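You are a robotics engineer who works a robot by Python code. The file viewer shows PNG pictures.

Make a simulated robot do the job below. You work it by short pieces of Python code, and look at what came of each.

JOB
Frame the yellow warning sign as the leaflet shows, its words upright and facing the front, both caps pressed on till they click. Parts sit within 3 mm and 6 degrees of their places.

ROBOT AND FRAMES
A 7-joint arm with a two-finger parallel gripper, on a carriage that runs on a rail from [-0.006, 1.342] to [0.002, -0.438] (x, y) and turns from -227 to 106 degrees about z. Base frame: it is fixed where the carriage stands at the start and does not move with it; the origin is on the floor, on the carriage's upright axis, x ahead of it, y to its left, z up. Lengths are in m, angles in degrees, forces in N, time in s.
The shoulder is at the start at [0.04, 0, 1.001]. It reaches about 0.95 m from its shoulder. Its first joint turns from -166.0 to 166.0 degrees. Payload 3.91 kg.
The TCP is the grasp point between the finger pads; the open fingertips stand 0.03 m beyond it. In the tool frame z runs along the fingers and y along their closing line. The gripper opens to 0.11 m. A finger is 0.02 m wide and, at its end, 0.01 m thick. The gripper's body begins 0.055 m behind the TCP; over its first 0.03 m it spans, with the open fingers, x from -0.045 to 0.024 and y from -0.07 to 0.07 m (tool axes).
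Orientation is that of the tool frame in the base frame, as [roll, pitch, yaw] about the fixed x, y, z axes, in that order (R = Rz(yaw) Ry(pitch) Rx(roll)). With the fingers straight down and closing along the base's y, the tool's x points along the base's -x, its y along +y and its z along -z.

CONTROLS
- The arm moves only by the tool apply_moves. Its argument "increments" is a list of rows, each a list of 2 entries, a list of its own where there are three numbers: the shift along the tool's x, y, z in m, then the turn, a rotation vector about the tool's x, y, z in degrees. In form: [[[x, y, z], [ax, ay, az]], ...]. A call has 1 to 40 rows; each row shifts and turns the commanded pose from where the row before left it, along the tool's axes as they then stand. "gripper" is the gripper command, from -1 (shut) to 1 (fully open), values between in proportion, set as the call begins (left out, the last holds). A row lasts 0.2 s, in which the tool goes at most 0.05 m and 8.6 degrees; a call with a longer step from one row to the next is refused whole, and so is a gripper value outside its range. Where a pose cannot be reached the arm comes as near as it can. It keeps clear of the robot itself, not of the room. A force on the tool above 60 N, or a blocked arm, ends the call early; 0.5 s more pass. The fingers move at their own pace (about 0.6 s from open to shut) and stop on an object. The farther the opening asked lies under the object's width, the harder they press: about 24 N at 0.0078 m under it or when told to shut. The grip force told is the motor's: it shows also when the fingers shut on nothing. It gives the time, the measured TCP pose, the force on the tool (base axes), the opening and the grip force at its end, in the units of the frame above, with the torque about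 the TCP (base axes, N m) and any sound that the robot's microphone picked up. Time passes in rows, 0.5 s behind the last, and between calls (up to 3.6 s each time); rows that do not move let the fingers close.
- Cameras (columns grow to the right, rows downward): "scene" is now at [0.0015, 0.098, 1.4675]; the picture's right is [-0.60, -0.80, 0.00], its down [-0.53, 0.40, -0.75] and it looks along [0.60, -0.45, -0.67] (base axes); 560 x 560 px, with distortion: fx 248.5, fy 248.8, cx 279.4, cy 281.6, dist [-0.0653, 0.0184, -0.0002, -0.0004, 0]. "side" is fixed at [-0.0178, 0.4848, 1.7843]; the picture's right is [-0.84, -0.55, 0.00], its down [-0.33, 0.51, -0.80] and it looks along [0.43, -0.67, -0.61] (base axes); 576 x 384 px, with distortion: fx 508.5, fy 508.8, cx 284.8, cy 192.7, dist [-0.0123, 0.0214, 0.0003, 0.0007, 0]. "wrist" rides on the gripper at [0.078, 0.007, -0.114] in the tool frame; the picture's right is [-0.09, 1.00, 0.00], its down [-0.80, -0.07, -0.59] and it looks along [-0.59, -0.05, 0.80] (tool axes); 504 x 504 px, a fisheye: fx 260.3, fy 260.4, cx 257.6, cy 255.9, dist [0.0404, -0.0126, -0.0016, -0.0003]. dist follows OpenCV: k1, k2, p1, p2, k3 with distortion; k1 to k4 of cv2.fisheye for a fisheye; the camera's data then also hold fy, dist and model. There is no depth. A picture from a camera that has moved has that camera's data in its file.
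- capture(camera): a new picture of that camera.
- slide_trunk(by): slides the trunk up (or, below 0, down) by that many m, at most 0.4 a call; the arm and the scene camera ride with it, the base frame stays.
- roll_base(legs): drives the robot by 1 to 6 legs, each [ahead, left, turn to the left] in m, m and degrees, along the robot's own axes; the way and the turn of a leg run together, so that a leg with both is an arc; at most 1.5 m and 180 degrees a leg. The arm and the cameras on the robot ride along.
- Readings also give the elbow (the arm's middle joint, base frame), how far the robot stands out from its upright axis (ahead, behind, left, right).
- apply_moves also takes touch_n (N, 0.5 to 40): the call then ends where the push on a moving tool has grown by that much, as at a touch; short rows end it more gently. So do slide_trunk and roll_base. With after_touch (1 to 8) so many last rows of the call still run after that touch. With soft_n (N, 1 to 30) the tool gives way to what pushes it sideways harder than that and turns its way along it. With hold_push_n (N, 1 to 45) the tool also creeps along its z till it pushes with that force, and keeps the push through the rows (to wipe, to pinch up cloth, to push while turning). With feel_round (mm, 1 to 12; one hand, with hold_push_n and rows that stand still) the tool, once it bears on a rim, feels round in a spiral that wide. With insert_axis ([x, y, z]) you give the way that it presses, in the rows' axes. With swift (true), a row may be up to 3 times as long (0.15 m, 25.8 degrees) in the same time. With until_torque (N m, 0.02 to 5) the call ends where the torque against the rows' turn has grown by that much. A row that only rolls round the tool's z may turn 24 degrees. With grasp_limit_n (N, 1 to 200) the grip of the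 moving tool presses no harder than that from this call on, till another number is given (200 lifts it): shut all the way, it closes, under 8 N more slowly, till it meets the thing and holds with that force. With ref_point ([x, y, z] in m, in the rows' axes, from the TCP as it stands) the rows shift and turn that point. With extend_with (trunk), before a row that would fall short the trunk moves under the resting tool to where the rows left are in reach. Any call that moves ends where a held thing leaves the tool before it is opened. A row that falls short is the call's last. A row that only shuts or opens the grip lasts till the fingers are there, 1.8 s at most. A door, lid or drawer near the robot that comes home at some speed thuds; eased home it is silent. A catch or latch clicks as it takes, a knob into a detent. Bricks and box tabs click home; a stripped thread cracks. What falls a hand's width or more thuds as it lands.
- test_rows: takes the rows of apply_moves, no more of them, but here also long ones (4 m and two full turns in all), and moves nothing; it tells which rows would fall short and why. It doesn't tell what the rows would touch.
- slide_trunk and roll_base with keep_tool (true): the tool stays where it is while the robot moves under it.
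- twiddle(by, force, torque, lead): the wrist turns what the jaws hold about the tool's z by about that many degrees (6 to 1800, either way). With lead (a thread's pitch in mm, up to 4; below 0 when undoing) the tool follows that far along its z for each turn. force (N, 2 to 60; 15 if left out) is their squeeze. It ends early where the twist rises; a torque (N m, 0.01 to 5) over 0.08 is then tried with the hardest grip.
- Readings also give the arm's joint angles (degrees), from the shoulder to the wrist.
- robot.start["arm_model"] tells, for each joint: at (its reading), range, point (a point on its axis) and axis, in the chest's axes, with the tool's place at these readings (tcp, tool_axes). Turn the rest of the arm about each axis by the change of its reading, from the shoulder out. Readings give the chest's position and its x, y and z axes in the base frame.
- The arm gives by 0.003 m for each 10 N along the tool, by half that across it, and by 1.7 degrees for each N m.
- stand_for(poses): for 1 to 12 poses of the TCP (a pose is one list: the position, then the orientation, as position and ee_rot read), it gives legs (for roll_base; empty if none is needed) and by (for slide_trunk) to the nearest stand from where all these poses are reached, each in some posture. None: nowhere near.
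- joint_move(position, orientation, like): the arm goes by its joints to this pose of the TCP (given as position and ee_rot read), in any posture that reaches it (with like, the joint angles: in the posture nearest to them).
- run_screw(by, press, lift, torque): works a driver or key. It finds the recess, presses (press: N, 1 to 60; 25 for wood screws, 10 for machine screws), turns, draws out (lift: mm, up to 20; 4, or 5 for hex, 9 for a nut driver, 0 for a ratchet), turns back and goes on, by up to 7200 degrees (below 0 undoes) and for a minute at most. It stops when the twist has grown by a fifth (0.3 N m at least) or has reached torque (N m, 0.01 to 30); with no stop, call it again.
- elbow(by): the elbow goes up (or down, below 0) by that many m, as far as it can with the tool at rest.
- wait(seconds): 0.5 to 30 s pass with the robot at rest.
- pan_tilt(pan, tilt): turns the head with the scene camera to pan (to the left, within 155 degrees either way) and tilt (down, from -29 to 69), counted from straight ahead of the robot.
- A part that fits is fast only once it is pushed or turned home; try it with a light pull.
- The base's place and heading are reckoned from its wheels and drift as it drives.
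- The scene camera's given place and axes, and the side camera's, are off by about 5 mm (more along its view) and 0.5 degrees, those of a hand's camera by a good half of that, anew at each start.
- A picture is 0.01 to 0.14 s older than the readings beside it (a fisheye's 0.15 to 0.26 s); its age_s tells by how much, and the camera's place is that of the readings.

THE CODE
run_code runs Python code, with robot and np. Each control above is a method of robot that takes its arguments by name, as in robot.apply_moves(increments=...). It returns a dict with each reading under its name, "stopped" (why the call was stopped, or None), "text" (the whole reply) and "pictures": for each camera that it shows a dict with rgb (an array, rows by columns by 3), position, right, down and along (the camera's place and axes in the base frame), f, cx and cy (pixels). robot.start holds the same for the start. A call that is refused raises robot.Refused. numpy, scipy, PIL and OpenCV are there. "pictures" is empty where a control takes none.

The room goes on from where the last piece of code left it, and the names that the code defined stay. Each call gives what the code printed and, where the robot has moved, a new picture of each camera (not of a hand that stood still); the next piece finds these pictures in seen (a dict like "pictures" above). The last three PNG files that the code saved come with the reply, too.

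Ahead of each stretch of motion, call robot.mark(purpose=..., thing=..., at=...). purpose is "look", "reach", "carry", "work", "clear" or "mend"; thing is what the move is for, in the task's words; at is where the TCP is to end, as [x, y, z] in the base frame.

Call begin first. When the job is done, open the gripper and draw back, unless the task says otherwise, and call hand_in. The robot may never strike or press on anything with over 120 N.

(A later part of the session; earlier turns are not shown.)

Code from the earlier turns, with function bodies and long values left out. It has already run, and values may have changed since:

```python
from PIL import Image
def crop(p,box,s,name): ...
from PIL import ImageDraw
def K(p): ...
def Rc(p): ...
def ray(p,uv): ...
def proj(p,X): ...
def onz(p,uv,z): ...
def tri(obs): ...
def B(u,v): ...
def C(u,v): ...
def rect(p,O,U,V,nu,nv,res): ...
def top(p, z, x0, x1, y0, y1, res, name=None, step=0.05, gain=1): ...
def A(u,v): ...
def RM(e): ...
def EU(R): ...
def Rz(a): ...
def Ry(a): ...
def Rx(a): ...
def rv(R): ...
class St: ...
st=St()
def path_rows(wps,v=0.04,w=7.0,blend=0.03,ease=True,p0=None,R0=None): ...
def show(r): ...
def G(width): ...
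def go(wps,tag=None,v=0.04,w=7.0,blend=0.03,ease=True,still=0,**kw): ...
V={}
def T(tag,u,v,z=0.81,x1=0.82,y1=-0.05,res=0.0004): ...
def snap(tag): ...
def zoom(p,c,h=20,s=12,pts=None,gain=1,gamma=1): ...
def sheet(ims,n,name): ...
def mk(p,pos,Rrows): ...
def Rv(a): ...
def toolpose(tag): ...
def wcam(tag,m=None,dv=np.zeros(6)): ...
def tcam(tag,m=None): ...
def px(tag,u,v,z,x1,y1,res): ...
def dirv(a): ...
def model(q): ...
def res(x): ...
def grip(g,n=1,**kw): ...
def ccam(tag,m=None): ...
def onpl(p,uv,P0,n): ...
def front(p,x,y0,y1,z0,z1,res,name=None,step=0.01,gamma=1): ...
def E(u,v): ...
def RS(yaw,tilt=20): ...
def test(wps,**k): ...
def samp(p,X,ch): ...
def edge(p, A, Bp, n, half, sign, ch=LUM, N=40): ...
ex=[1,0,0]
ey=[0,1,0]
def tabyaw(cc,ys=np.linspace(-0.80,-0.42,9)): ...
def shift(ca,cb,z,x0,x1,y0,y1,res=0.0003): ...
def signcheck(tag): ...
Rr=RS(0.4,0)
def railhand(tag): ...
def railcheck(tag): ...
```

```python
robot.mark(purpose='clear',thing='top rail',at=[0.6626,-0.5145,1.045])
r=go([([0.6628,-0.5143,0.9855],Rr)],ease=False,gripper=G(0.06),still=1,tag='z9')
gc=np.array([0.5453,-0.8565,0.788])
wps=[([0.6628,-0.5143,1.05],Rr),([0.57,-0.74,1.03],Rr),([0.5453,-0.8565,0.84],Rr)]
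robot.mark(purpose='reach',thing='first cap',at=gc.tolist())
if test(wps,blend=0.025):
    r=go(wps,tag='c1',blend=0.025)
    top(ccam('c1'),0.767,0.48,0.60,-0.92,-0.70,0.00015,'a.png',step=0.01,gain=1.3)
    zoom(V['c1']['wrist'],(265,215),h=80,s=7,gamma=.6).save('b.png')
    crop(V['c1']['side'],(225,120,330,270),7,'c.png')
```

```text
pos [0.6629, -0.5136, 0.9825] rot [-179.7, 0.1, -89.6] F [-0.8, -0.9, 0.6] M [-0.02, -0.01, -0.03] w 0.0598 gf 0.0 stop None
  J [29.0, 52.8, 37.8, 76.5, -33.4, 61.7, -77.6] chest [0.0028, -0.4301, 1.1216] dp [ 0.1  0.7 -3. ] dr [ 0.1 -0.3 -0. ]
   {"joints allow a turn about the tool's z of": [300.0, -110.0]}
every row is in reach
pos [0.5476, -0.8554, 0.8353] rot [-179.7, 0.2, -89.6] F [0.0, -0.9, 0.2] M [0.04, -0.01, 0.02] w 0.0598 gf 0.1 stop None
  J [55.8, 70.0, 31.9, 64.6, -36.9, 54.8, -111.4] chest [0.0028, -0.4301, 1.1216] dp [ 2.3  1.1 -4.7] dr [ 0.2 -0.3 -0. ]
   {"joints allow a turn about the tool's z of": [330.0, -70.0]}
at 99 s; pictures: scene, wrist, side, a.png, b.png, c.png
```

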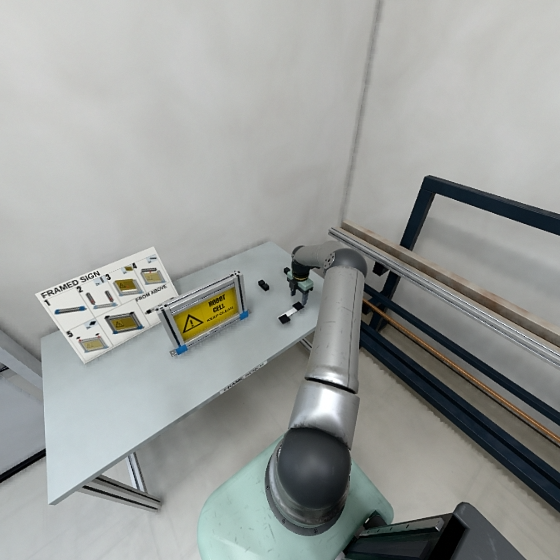

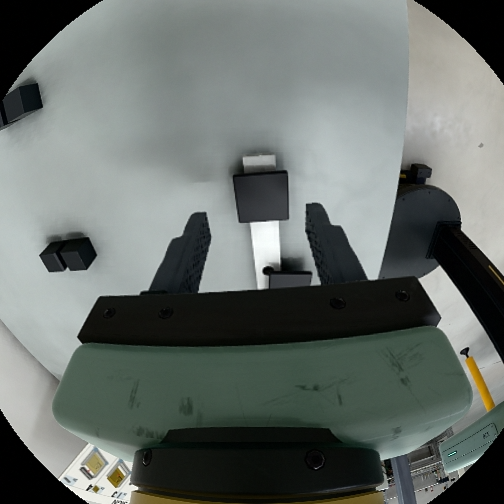

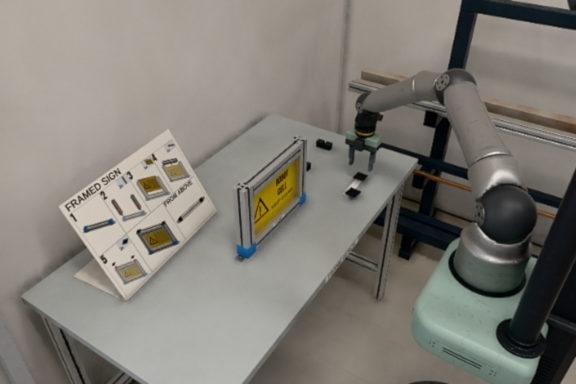

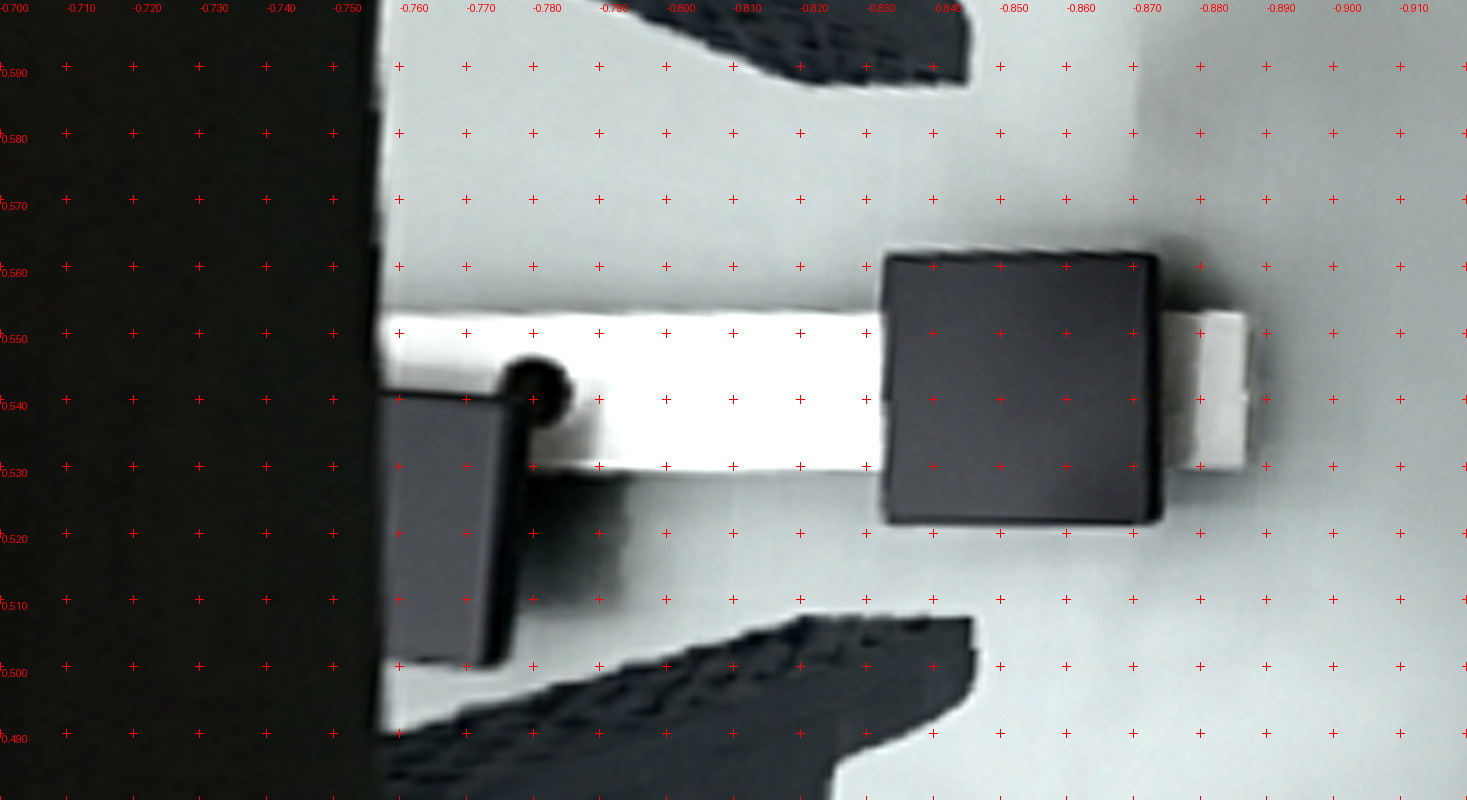

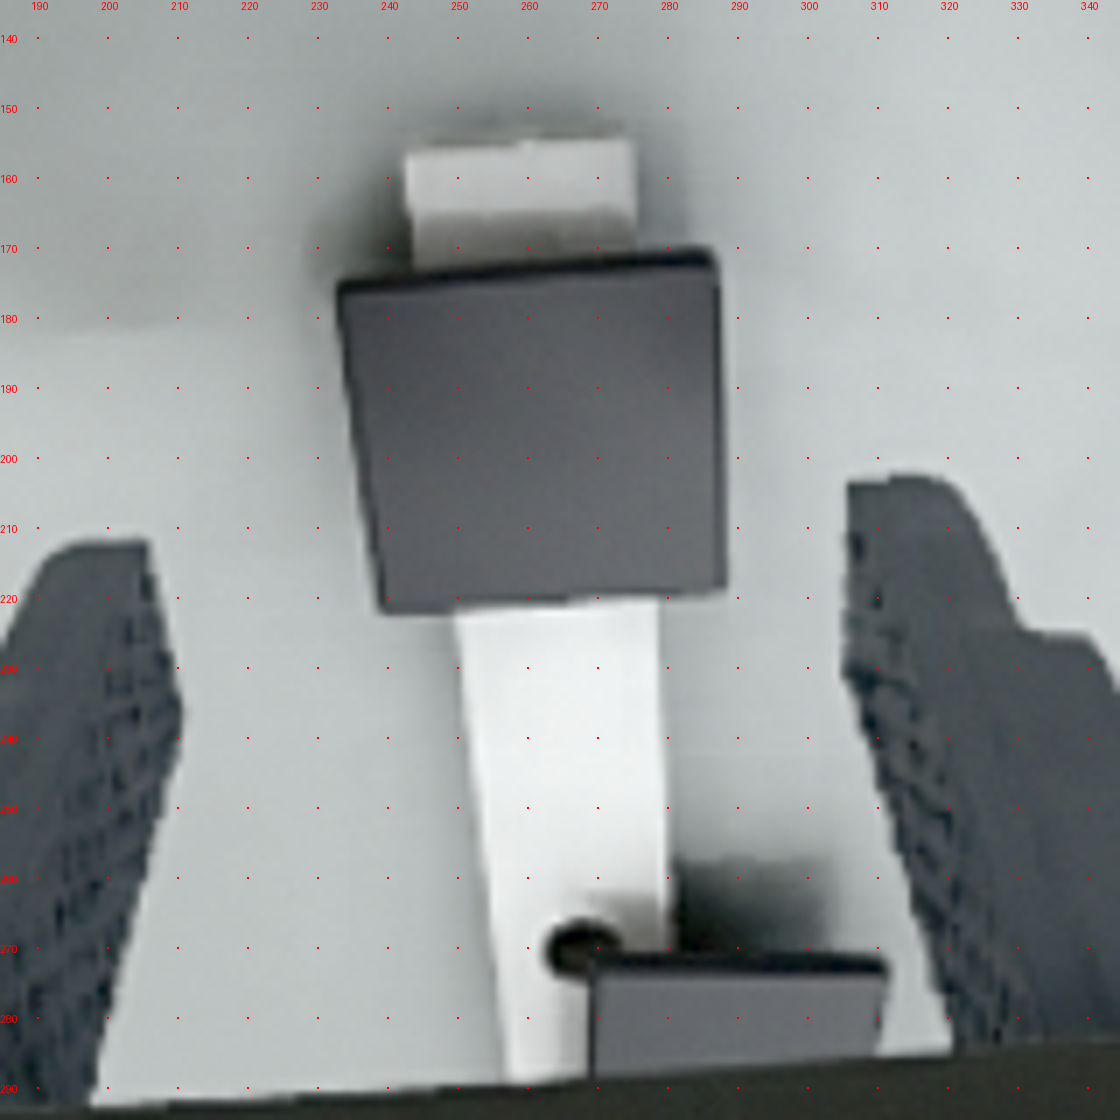

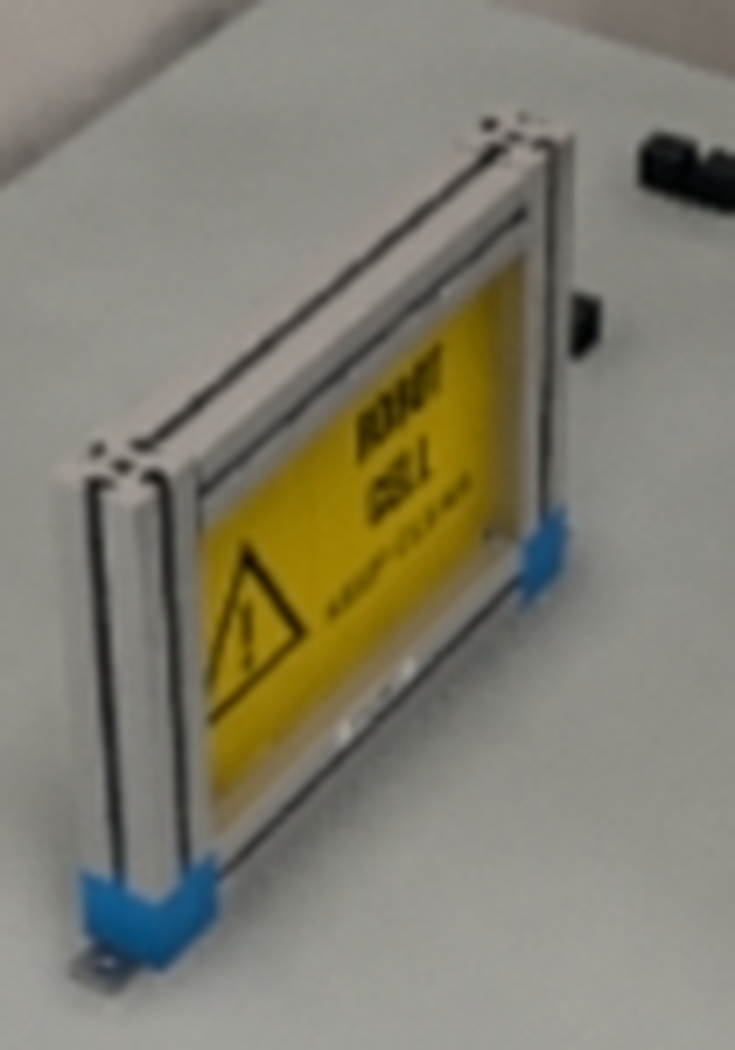

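```python
gc=np.array([0.5416,-0.8541,0.790]); Rc1=RS(0.3,0)
r=go([(gc,Rc1)],tag='c2',v=0.02,touch_n=5,ease=False)
top(ccam('c2'),0.771,0.49,0.59,-0.90,-0.78,0.0001,'a.png',step=0.01,gain=1.3)
```

```text
pos [0.5433, -0.8542, 0.7858] rot [-179.7, 0.1, -89.6] F [-0.6, -0.8, -0.8] M [0.0, 0.02, -0.01] w 0.0598 gf 0.0 stop None
  J [55.0, 74.4, 30.1, 63.5, -37.9, 51.1, -111.1] chest [0.0029, -0.4302, 1.1216] dp [ 1.7 -0.1 -4.2] dr [ 0.1 -0.3  0.1]
   {"joints allow a turn about the tool's z of": [330.0, -70.0]}
at 101 s; pictures: scene, wrist, side, a.png
```

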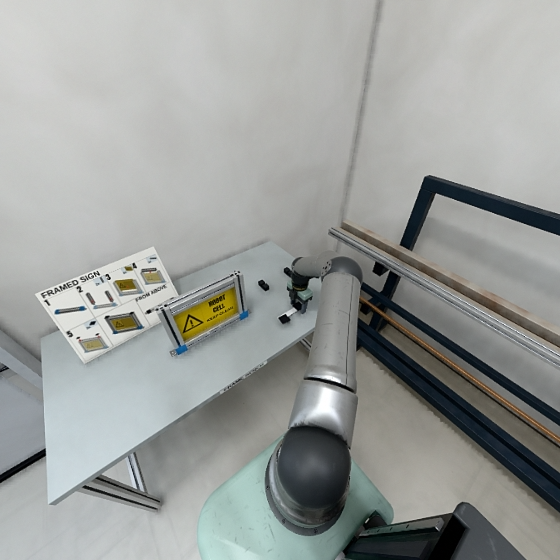

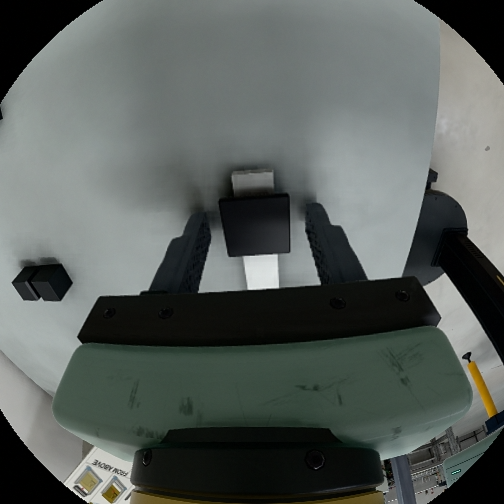

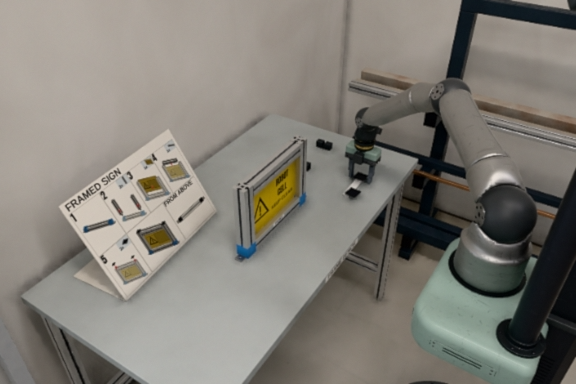

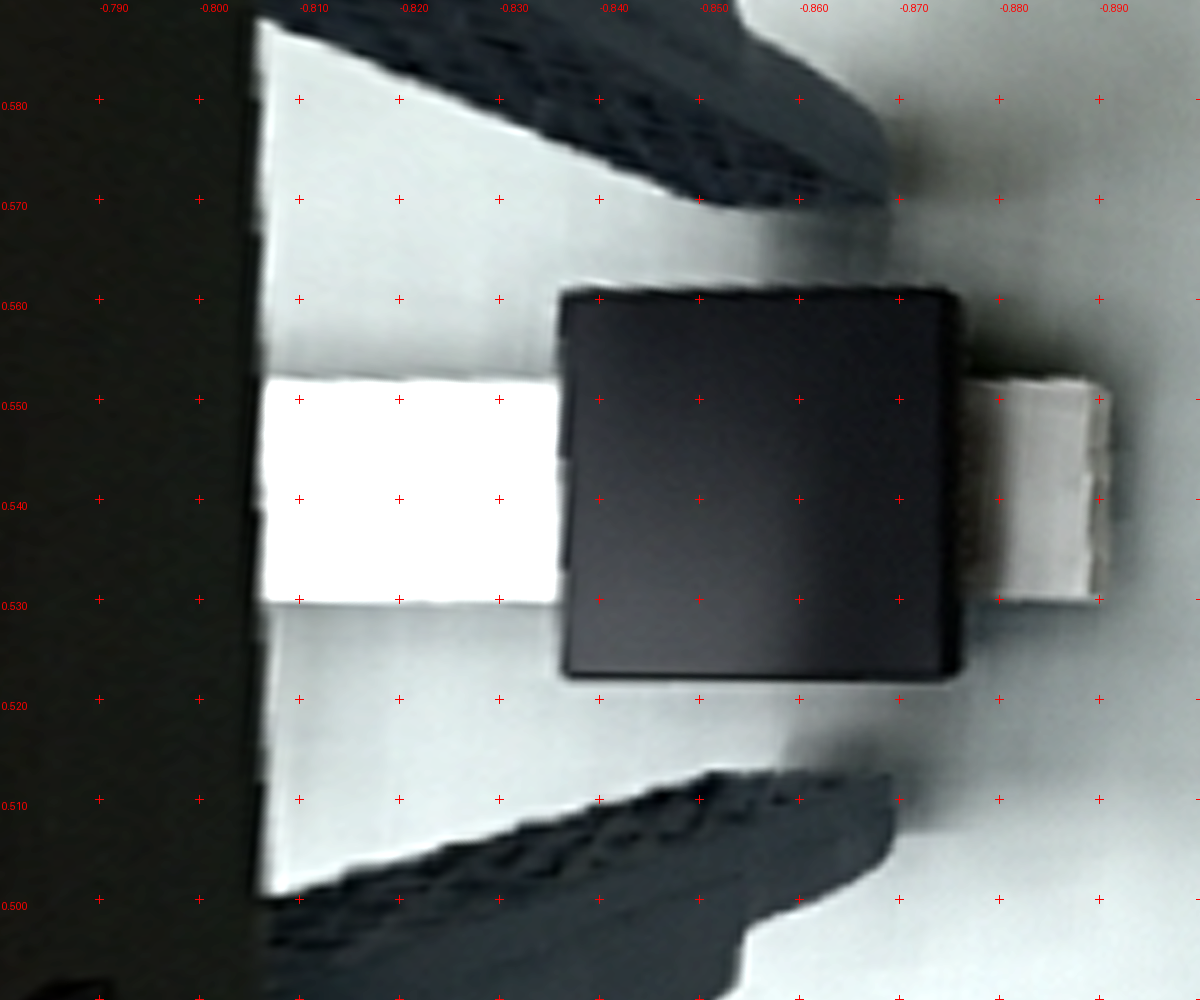

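```python
r=grip(-1); snap('c3')
wps=[(gc+[0,0,0.05],Rc1),([0.565,-0.72,1.08],Rr),([0.6605,-0.3552,1.08],Rr)]
if 0.034<r['gripper_width']<0.043 and test(wps,blend=0.04):
    robot.mark(purpose='carry',thing='first cap',at=[0.6605,-0.3552,1.014])
    r=go(wps,tag='c4',blend=0.04)
    c=ccam('c4')
    sheet([top(c,0.9915,0.625,0.695,-0.395,-0.325,0.0001,step=0.01),top(c,st.p[2]-0.021,0.625,0.695,-0.39,-0.32,0.0001,step=0.01,gain=1.3)],2,'a.png')
    front(V['c4']['scene'],0.668,-0.41,-0.30,0.96,1.12,0.0002,'b.png',step=0.02,gamma=.7)
    sheet([zoom(V[t]['wrist'],(256,222),h=50,s=7,gamma=.5) for t in ('c3','c4')],2,'c.png')
```

```text
pos [0.5433, -0.8543, 0.7858] rot [-179.7, 0.1, -89.6] F [0.1, 0.1, 0.5] M [0.0, 0.02, -0.01] w 0.0392 gf 23.7 stop None
  J [55.0, 74.4, 30.1, 63.5, -37.9, 51.1, -111.1] chest [0.0028, -0.4302, 1.1216] dp [ 1.7 -0.2 -4.2] dr [ 0.1 -0.3  0.1]
   {'mean force': [0.1, -0.12, 0.11], "joints allow a turn about the tool's z of": [330.0, -70.0]}
every row is in reach
pos [0.6593, -0.3544, 1.0766] rot [-179.7, 0.1, -89.6] F [-0.9, 0.0, -0.2] M [0.01, 0.01, 0.01] w 0.0392 gf 24.4 stop None
  J [15.0, 46.2, 40.1, 72.4, -29.3, 71.2, -65.6] chest [0.0025, -0.4307, 1.122] dp [-1.2  0.8 -3.4] dr [ 0.1 -0.3 -0. ]
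   {"joints allow a turn about the tool's z of": [280.0, -120.0]}
at 107 s; pictures: scene, wrist, side, a.png, b.png, c.png
```

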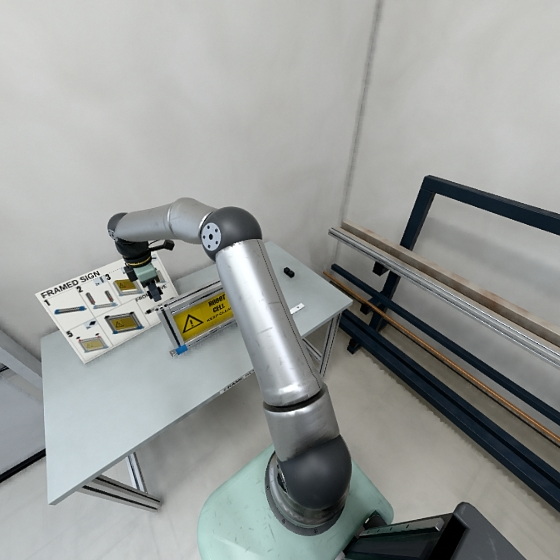

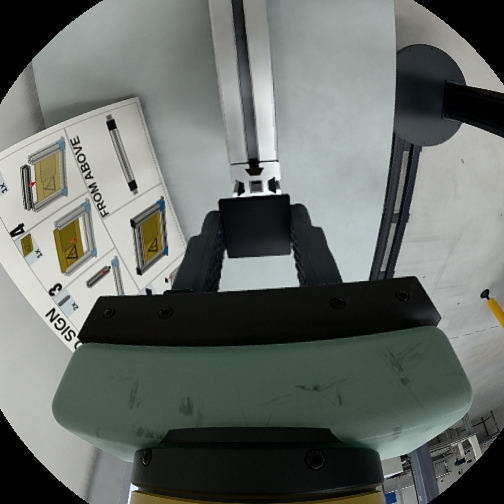

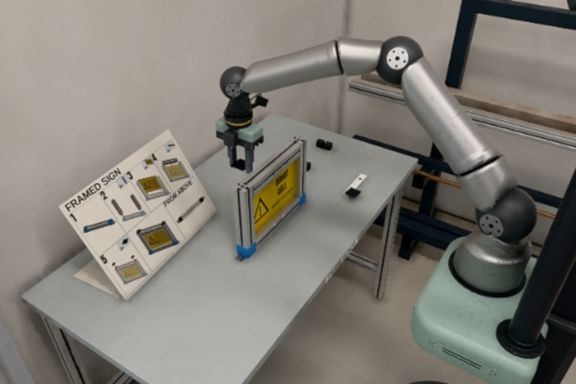

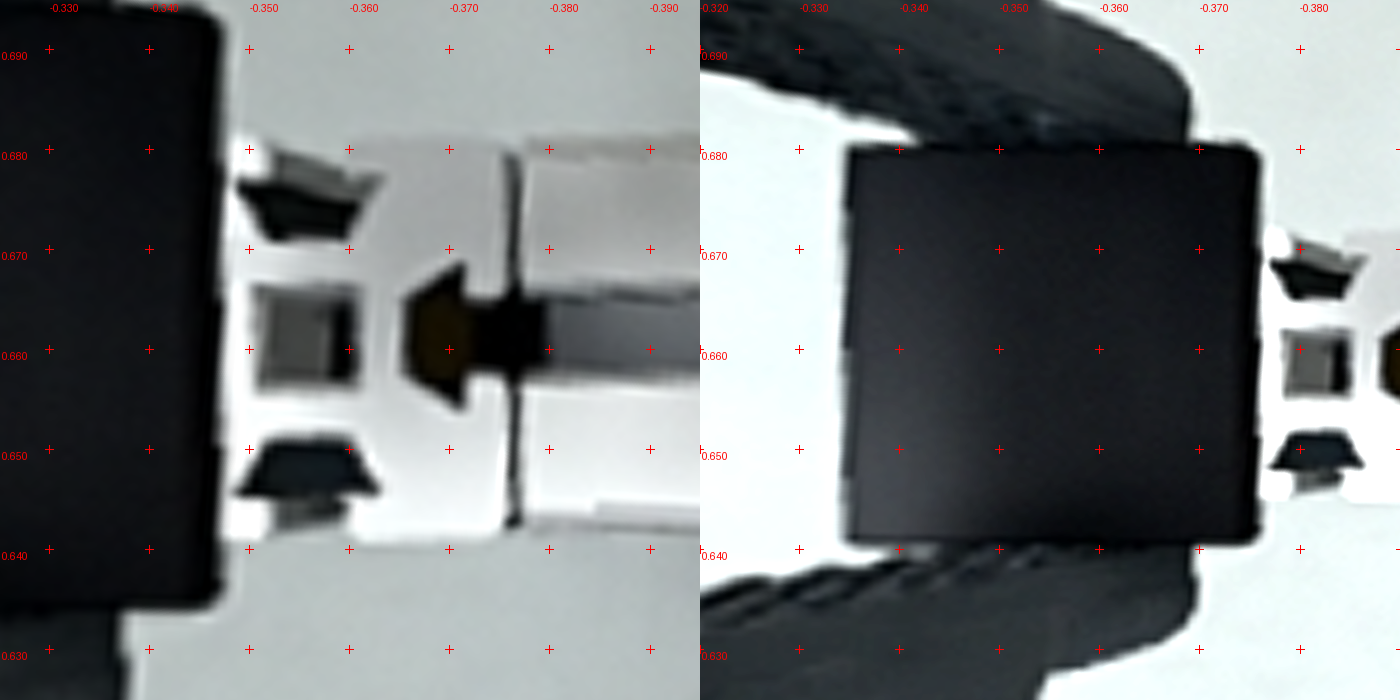

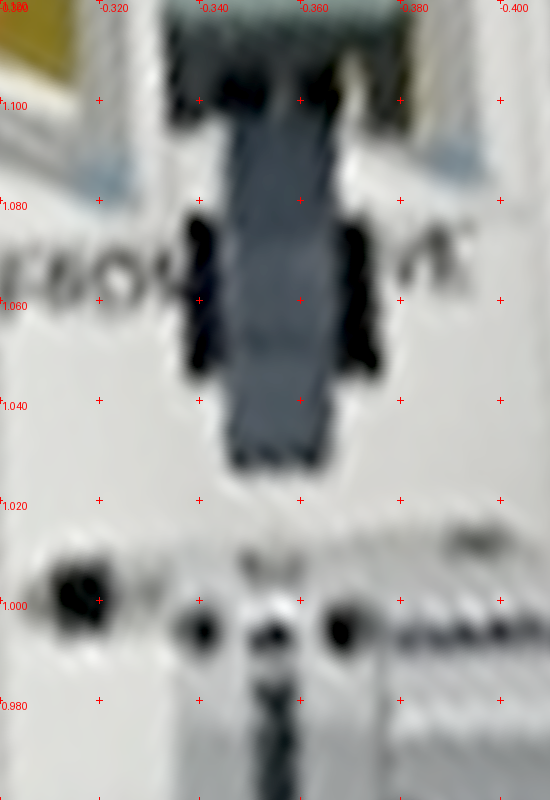

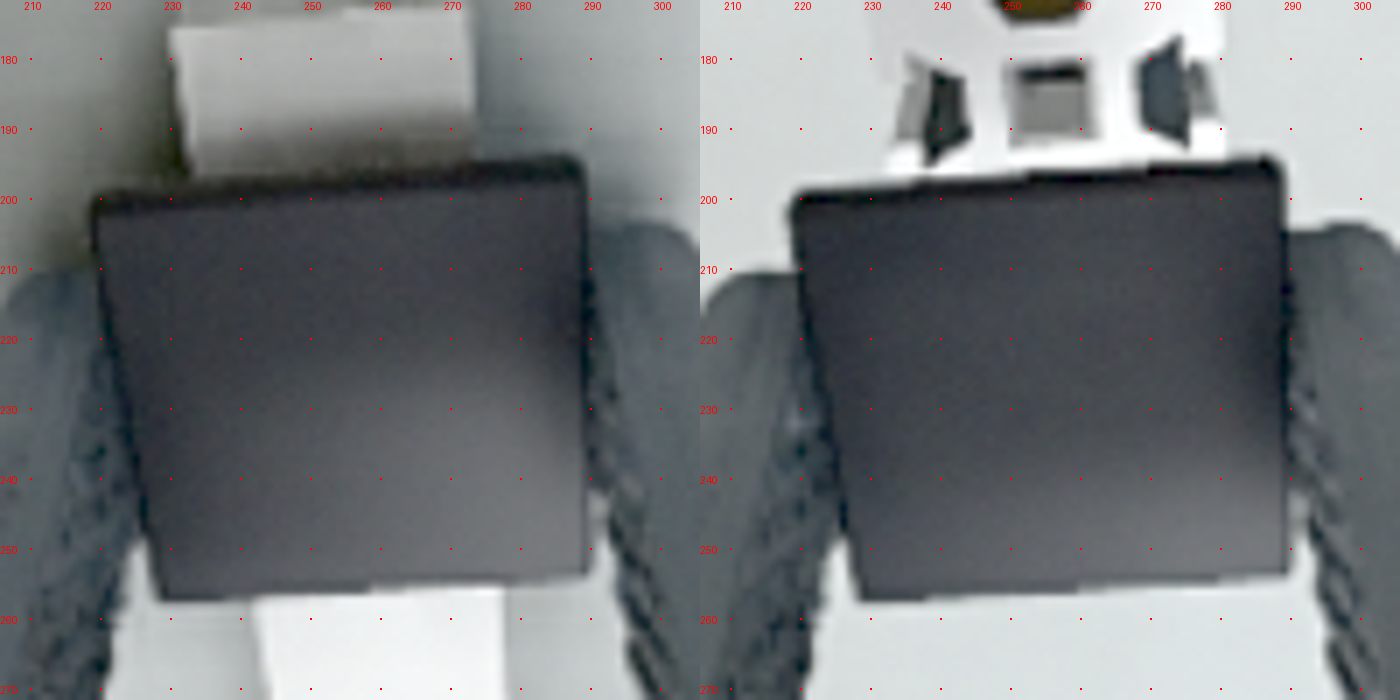

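```python
pc=np.array([0.661,-0.3568,1.038])
r=go([(pc,Rr)],tag='c5',v=0.02)
c=ccam('c5')
sheet([top(c,0.993,0.625,0.695,-0.395,-0.325,0.0001,step=0.01),top(c,st.p[2]-0.021,0.625,0.695,-0.395,-0.325,0.0001,step=0.01,gain=1.3)],2,'a.png')
robot.mark(purpose='work',thing='first cap',at=[0.661,-0.3568,1.014])
r=go([([pc[0],pc[1],1.010],Rr)],tag='c6',v=0.003,ease=False,touch_n=12)
print(r['text'][-300:])
sheet([zoom(V[t]['wrist'],(256,222),h=50,s=7,gamma=.5) for t in ('c5','c6')],2,'c.png')
crop(V['c6']['side'],(220,150,280,210),14,'b.png')
```

```text
pos [0.6607, -0.3572, 1.0365] rot [-179.7, 0.1, -89.6] F [0.3, 0.3, -0.7] M [0.01, 0.0, -0.01] w 0.0392 gf 24.3 stop None
  J [15.6, 49.0, 40.2, 75.1, -31.8, 66.9, -64.1] chest [0.0024, -0.4305, 1.1225] dp [-0.3 -0.4 -1.5] dr [ 0.1 -0.3 -0. ]
   {"joints allow a turn about the tool's z of": [280.0, -120.0]}
pos [0.6626, -0.3568, 1.0258] rot [-179.6, 0.1, -89.6] F [1.3, 0.1, -0.1] M [0.02, -0.03, -0.01] w 0.0392 gf 24.2 stop stopped in row 7: the force on the tool changed by as much as was asked; the commanded pose now lies on the row's line, as far along as the tool got
  J [15.4, 49.6, 39.7, 75.4, -32.0, 65.9, -64.0] chest [0.0026, -0.4304, 1.1223] dp [ 1.6  0.  15.8] dr [ 0.1 -0.4 -0. ]
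   {"joints allow a turn about the tool's z of": [280.0, -120.0], 'stopped in row 7': "the force on the tool changed by as much as was asked; the commanded pose now lies on the row's line, as far along as the tool got"}
clock: 110.0
position: [0.6626, -0.3568, 1.0258]
ee_rot: [-179.6, 0.1, -89.6]
contact_force: [1.3, 0.1, -0.1]
moment: [0.02, -0.03, -0.01]
gripper_width: 0.0392
gripper_force: 24.2
joint angles: [15.4, 49.6, 39.7, 75.4, -32.0, 65.9, -64.0]
elbow: [0.3443, -0.4921, 1.3439]
joints allow a turn about the tool's z of: [280.0, -120.0]
trunk travel left (down, up): [-0.568, 0.022]
robot x, y, heading: [0.0019, -0.4319, -0.8]
stands out: [0.715, 0.209, 1.983, 0.22]
chest position: [0.0026, -0.4304, 1.1223]
chest axes: [[0.9999, -0.0104, -0.0001], [0.0104, 0.9999, 0.0], [0.0001, 0.0, 1.0]]
head pan, tilt: [-37.0, 41.8]
stopped in row 7: the force on the tool changed by as much as was asked; the commanded pose now lies on the row's line, as far along as the tool got
t position: [0.0026, -0.4304, 1.1223]
chest axes: [[0.9999, -0.0104, -0.0001], [0.0104, 0.9999, 0.0], [0.0001, 0.0, 1.0]]
head pan, tilt: [-37.0, 41.8]
stopped in row 7: the force on the tool changed by as much as was asked; the commanded pose now lies on the row's line, as far along as the tool got
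at 110 s; pictures: scene, wrist, side, a.png, c.png, b.png
```

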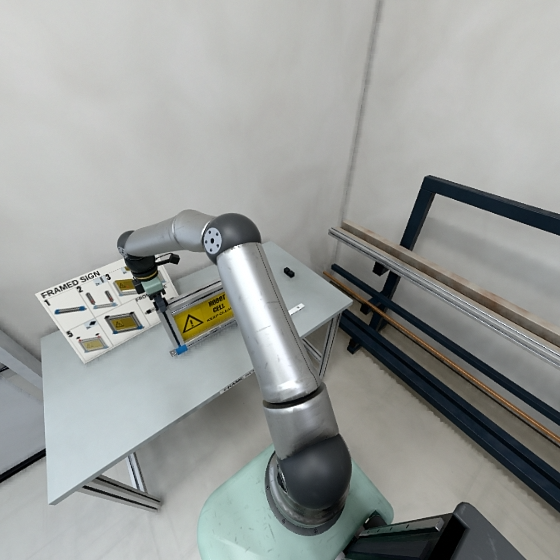

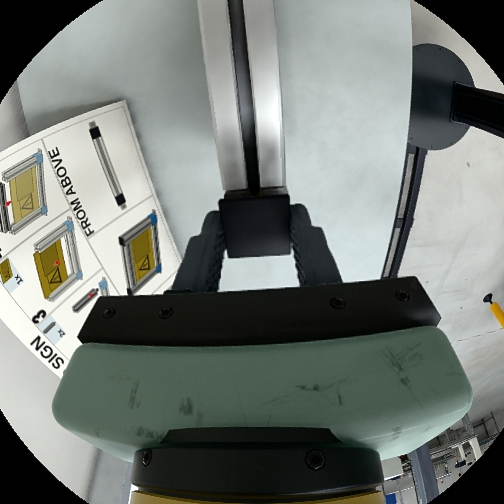

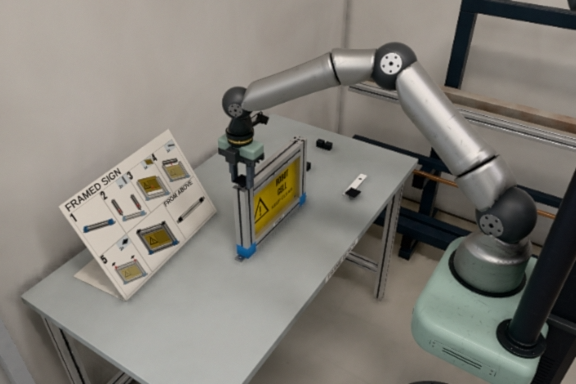

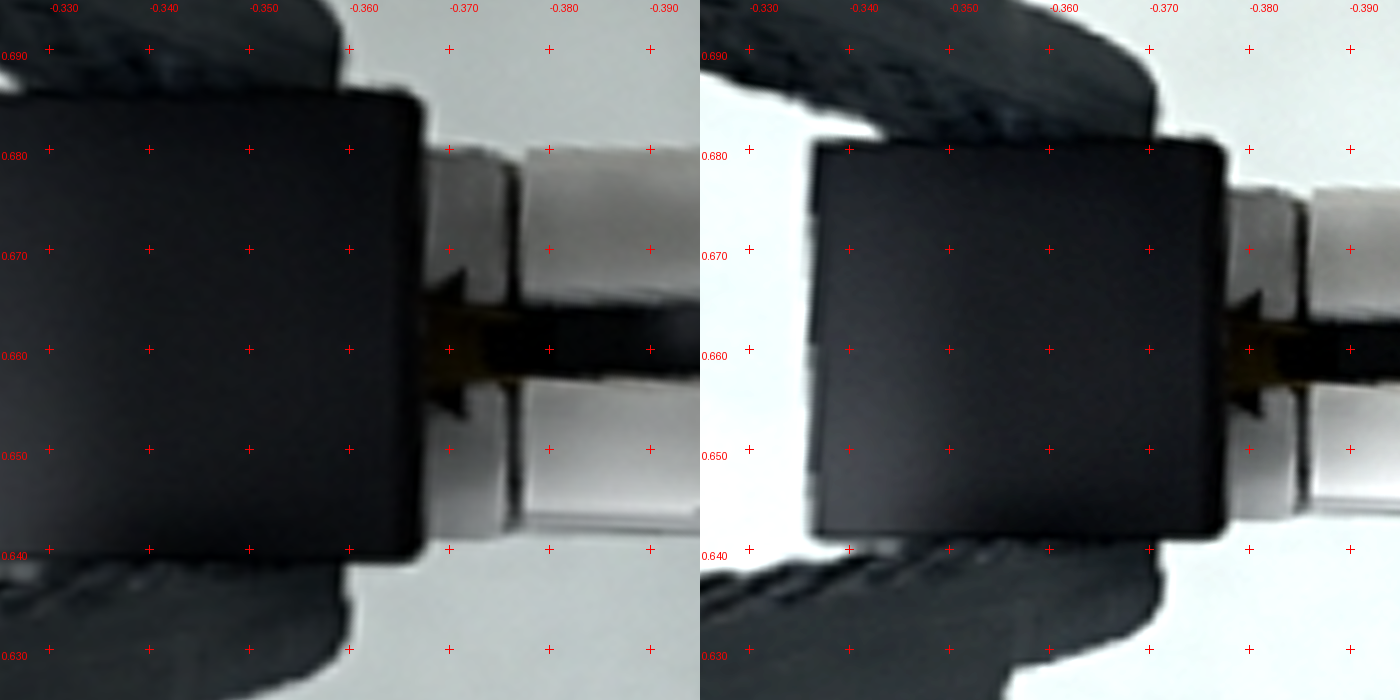

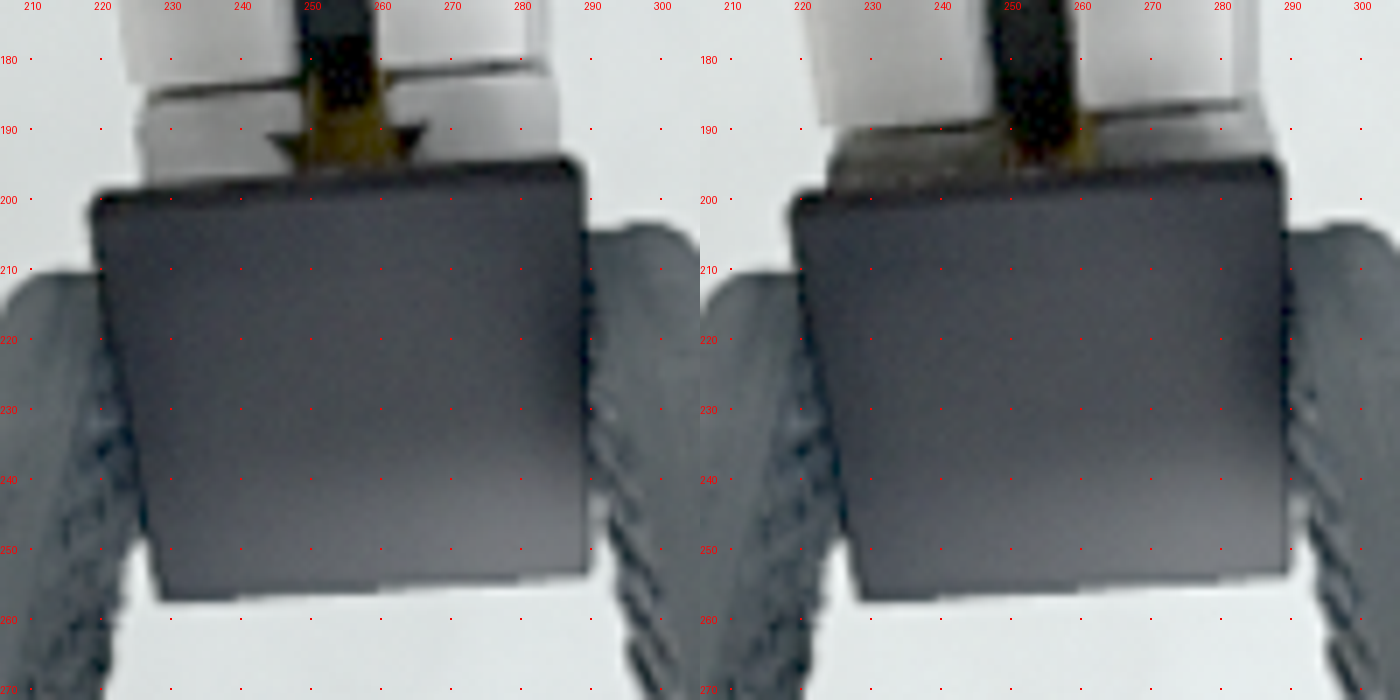

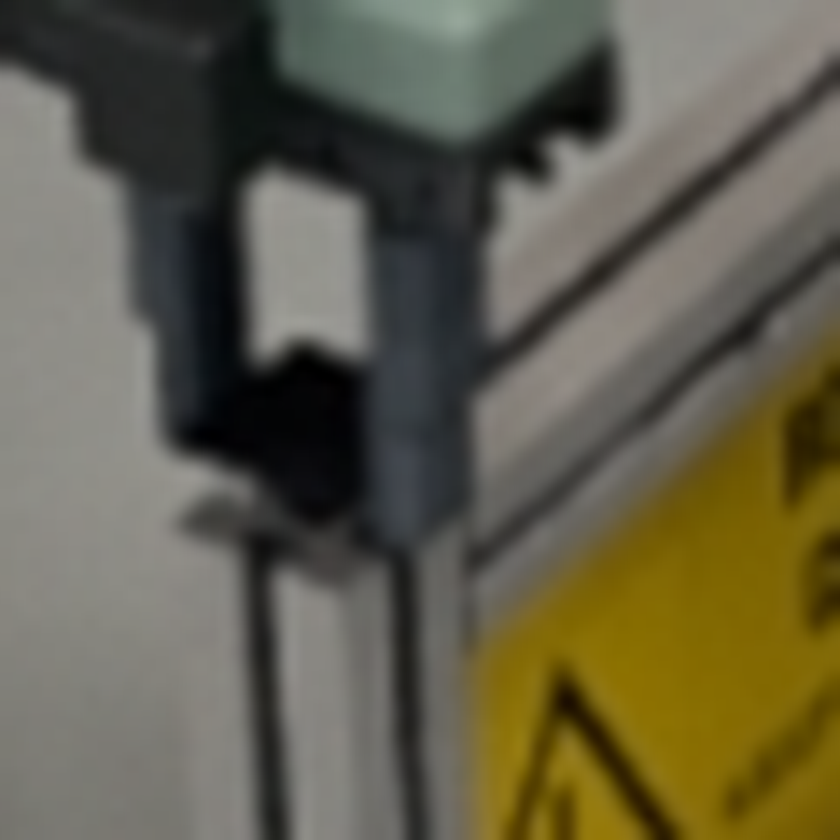

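```python
def toolview(tag,z,gain=1.5,gamma=.7):
    c=tcam(tag); res=0.0001
    a=rect(c,[-.03,-.03,z],[1,0,0],[0,1,0],700,600,res)
    im=Image.fromarray((np.clip(a/255.*gain,0,1)**gamma*255).astype(np.uint8)); d=ImageDraw.Draw(im)
    for i in range(1,7):
        for j in range(1,6): d.line([i*100-4,j*100,i*100+4,j*100],fill=(255,0,0)); d.line([i*100,j*100-4,i*100,j*100+4],fill=(255,0,0))
    return im
sheet([toolview('c6',0.0375,1),toolview('c6',0.0205,2)],2,'a.png')
sheet([front(V[t]['scene'],0.668,-0.40,-0.31,0.94,1.09,0.0002,step=0.02,gamma=.7) for t in ('c4','c5','c6')],3,'b.png')
for t,z in (('c4',0.0895),('c5',0.048),('c6',0.0375)):
    c=tcam(t)
    print(t,'gap line',[round(1000*(.021+edge(c,[.021,a,z],[.021,b,z],ex,.003,s)),2) for a,b in ((.007,.016),(-.016,-.007)) for s in (-1,1)],
      'rail sides',round(1000*(-.02+edge(c,[.025,-.02,z+.002],[.04,-.02,z+.002],ey,.003,-1,ch=(-1,.5,.5))),2),round(1000*(.02+edge(c,[.025,.02,z+.002],[.04,.02,z+.002],ey,.003,1,ch=(-1,.5,.5))),2),
      'slot',round(1000*(-.004+edge(c,[.025,-.004,z+.002],[.04,-.004,z+.002],ey,.003,-1)),2),round(1000*(.004+edge(c,[.025,.004,z+.002],[.04,.004,z+.002],ey,.003,1)),2))
```

```text
c4 gap line [20.22, 21.49, 20.32, 21.68] rail sides -21.14 19.64 slot -5.8 3.85
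c5 gap line [18.08, 19.24, 18.14, 19.18] rail sides -19.66 20.03 slot -4.08 4.04
c6 gap line [18.12, 19.36, 18.17, 19.24] rail sides -19.79 20.15 slot -3.85 4.06
at 110 s; pictures: a.png, b.png
```

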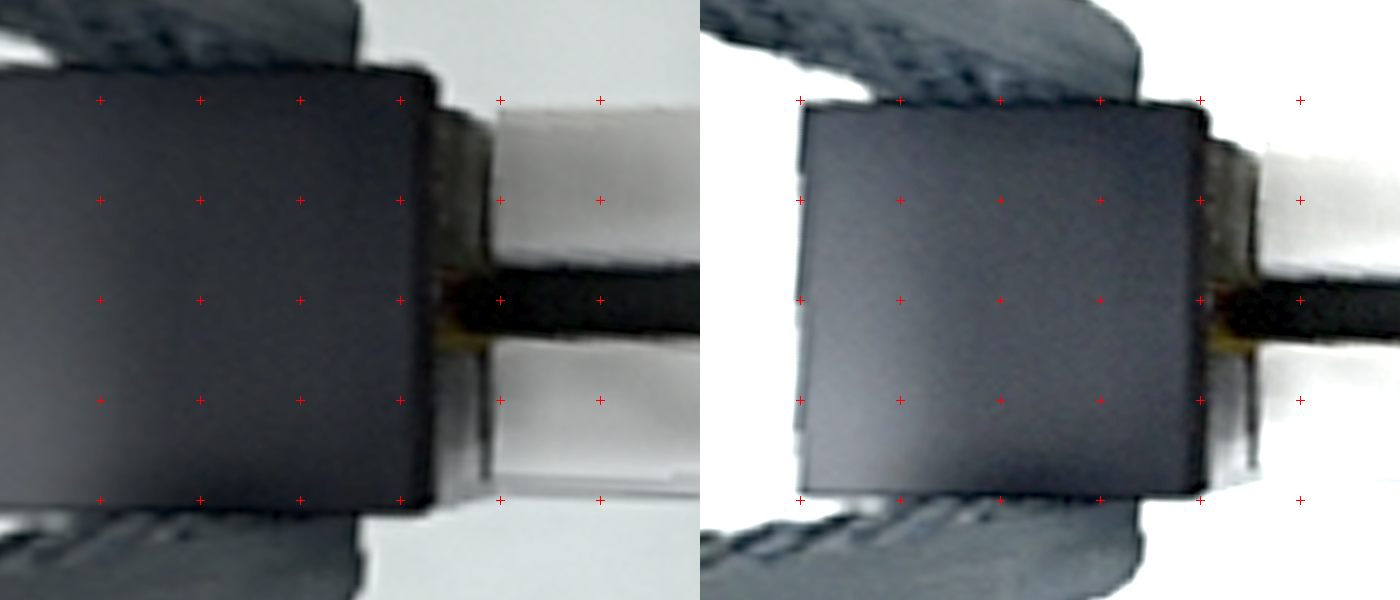

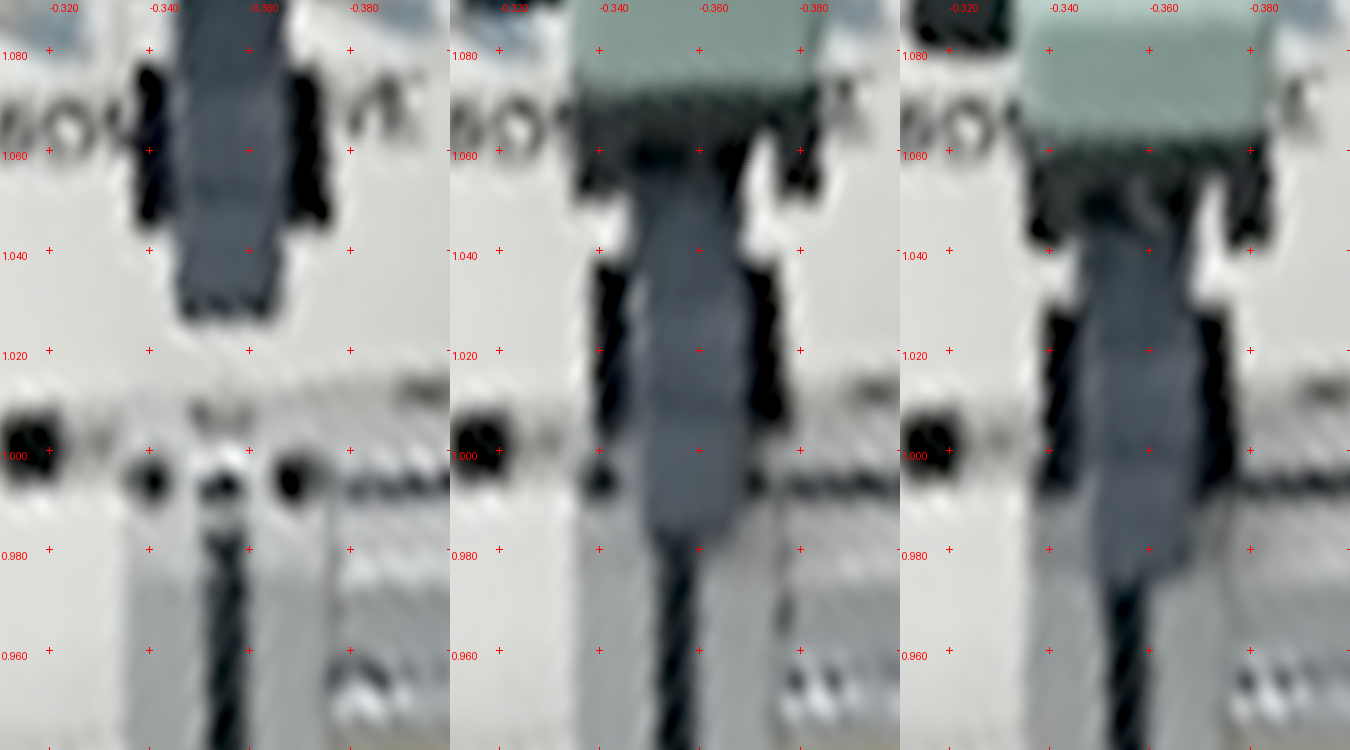

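```python
st.p=np.array([0.661,-0.3568,1.028]); st.R=Rr
r=go([([0.6609,-0.3549,1.029],Rr),([0.6609,-0.3549,1.010],Rr)],tag='c7',v=0.002,blend=0.0003,ease=False,touch_n=12)
print(r['text'][-200:])
sheet([zoom(V[t]['wrist'],(256,222),h=50,s=7,gamma=.5) for t in ('c6','c7')],2,'c.png')
crop(V['c7']['side'],(220,150,280,210),14,'b.png')
```

```text
pos [0.6618, -0.353, 1.0208] rot [-179.7, 0.1, -89.6] F [-0.1, 1.1, 0.6] M [0.01, -0.02, 0.01] w 0.0392 gf 23.7 stop stopped in row 9: the force on the tool changed by as much as was asked; the commanded pose now lies on the row's line, as far along as the tool got
  J [15.1, 49.9, 39.4, 75.7, -32.1, 65.3, -63.6] chest [0.0026, -0.4305, 1.1224] dp [ 0.9  1.9 10.8] dr [ 0.1 -0.3 -0. ]
   {"joints allow a turn about the tool's z of": [280.0, -120.0], 'stopped in row 9': "the force on the tool changed by as much as was asked; the commanded pose now lies on the row's line, as far along as the tool got"}
clock: 112.3
position: [0.6618, -0.353, 1.0208]
ee_rot: [-179.7, 0.1, -89.6]
contact_force: [-0.1, 1.1, 0.6]
moment: [0.01, -0.02, 0.01]
gripper_width: 0.0392
gripper_force: 23.7
joint angles: [15.1, 49.9, 39.4, 75.7, -32.1, 65.3, -63.6]
elbow: [0.3436, -0.4874, 1.3474]
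joints allow a turn about the tool's z of: [280.0, -120.0]
trunk travel left (down, up): [-0.568, 0.022]
robot x, y, heading: [0.0019, -0.4319, -0.8]
stands out: [0.714, 0.209, 1.983, 0.22]
chest position: [0.0026, -0.4305, 1.1224]
chest axes: [[0.9999, -0.0104, -0.0001], [0.0104, 0.9999, 0.0], [0.0001, 0.0, 1.0]]
head pan, tilt: [-37.0, 41.8]
stopped in row 9: the force on the tool changed by as much as was asked; the commanded pose now lies on the row's line, as far along as the tool got
, [0.0001, 0.0, 1.0]]
head pan, tilt: [-37.0, 41.8]
stopped in row 9: the force on the tool changed by as much as was asked; the commanded pose now lies on the row's line, as far along as the tool got
at 112 s; pictures: scene, wrist, side, c.png, b.png
```

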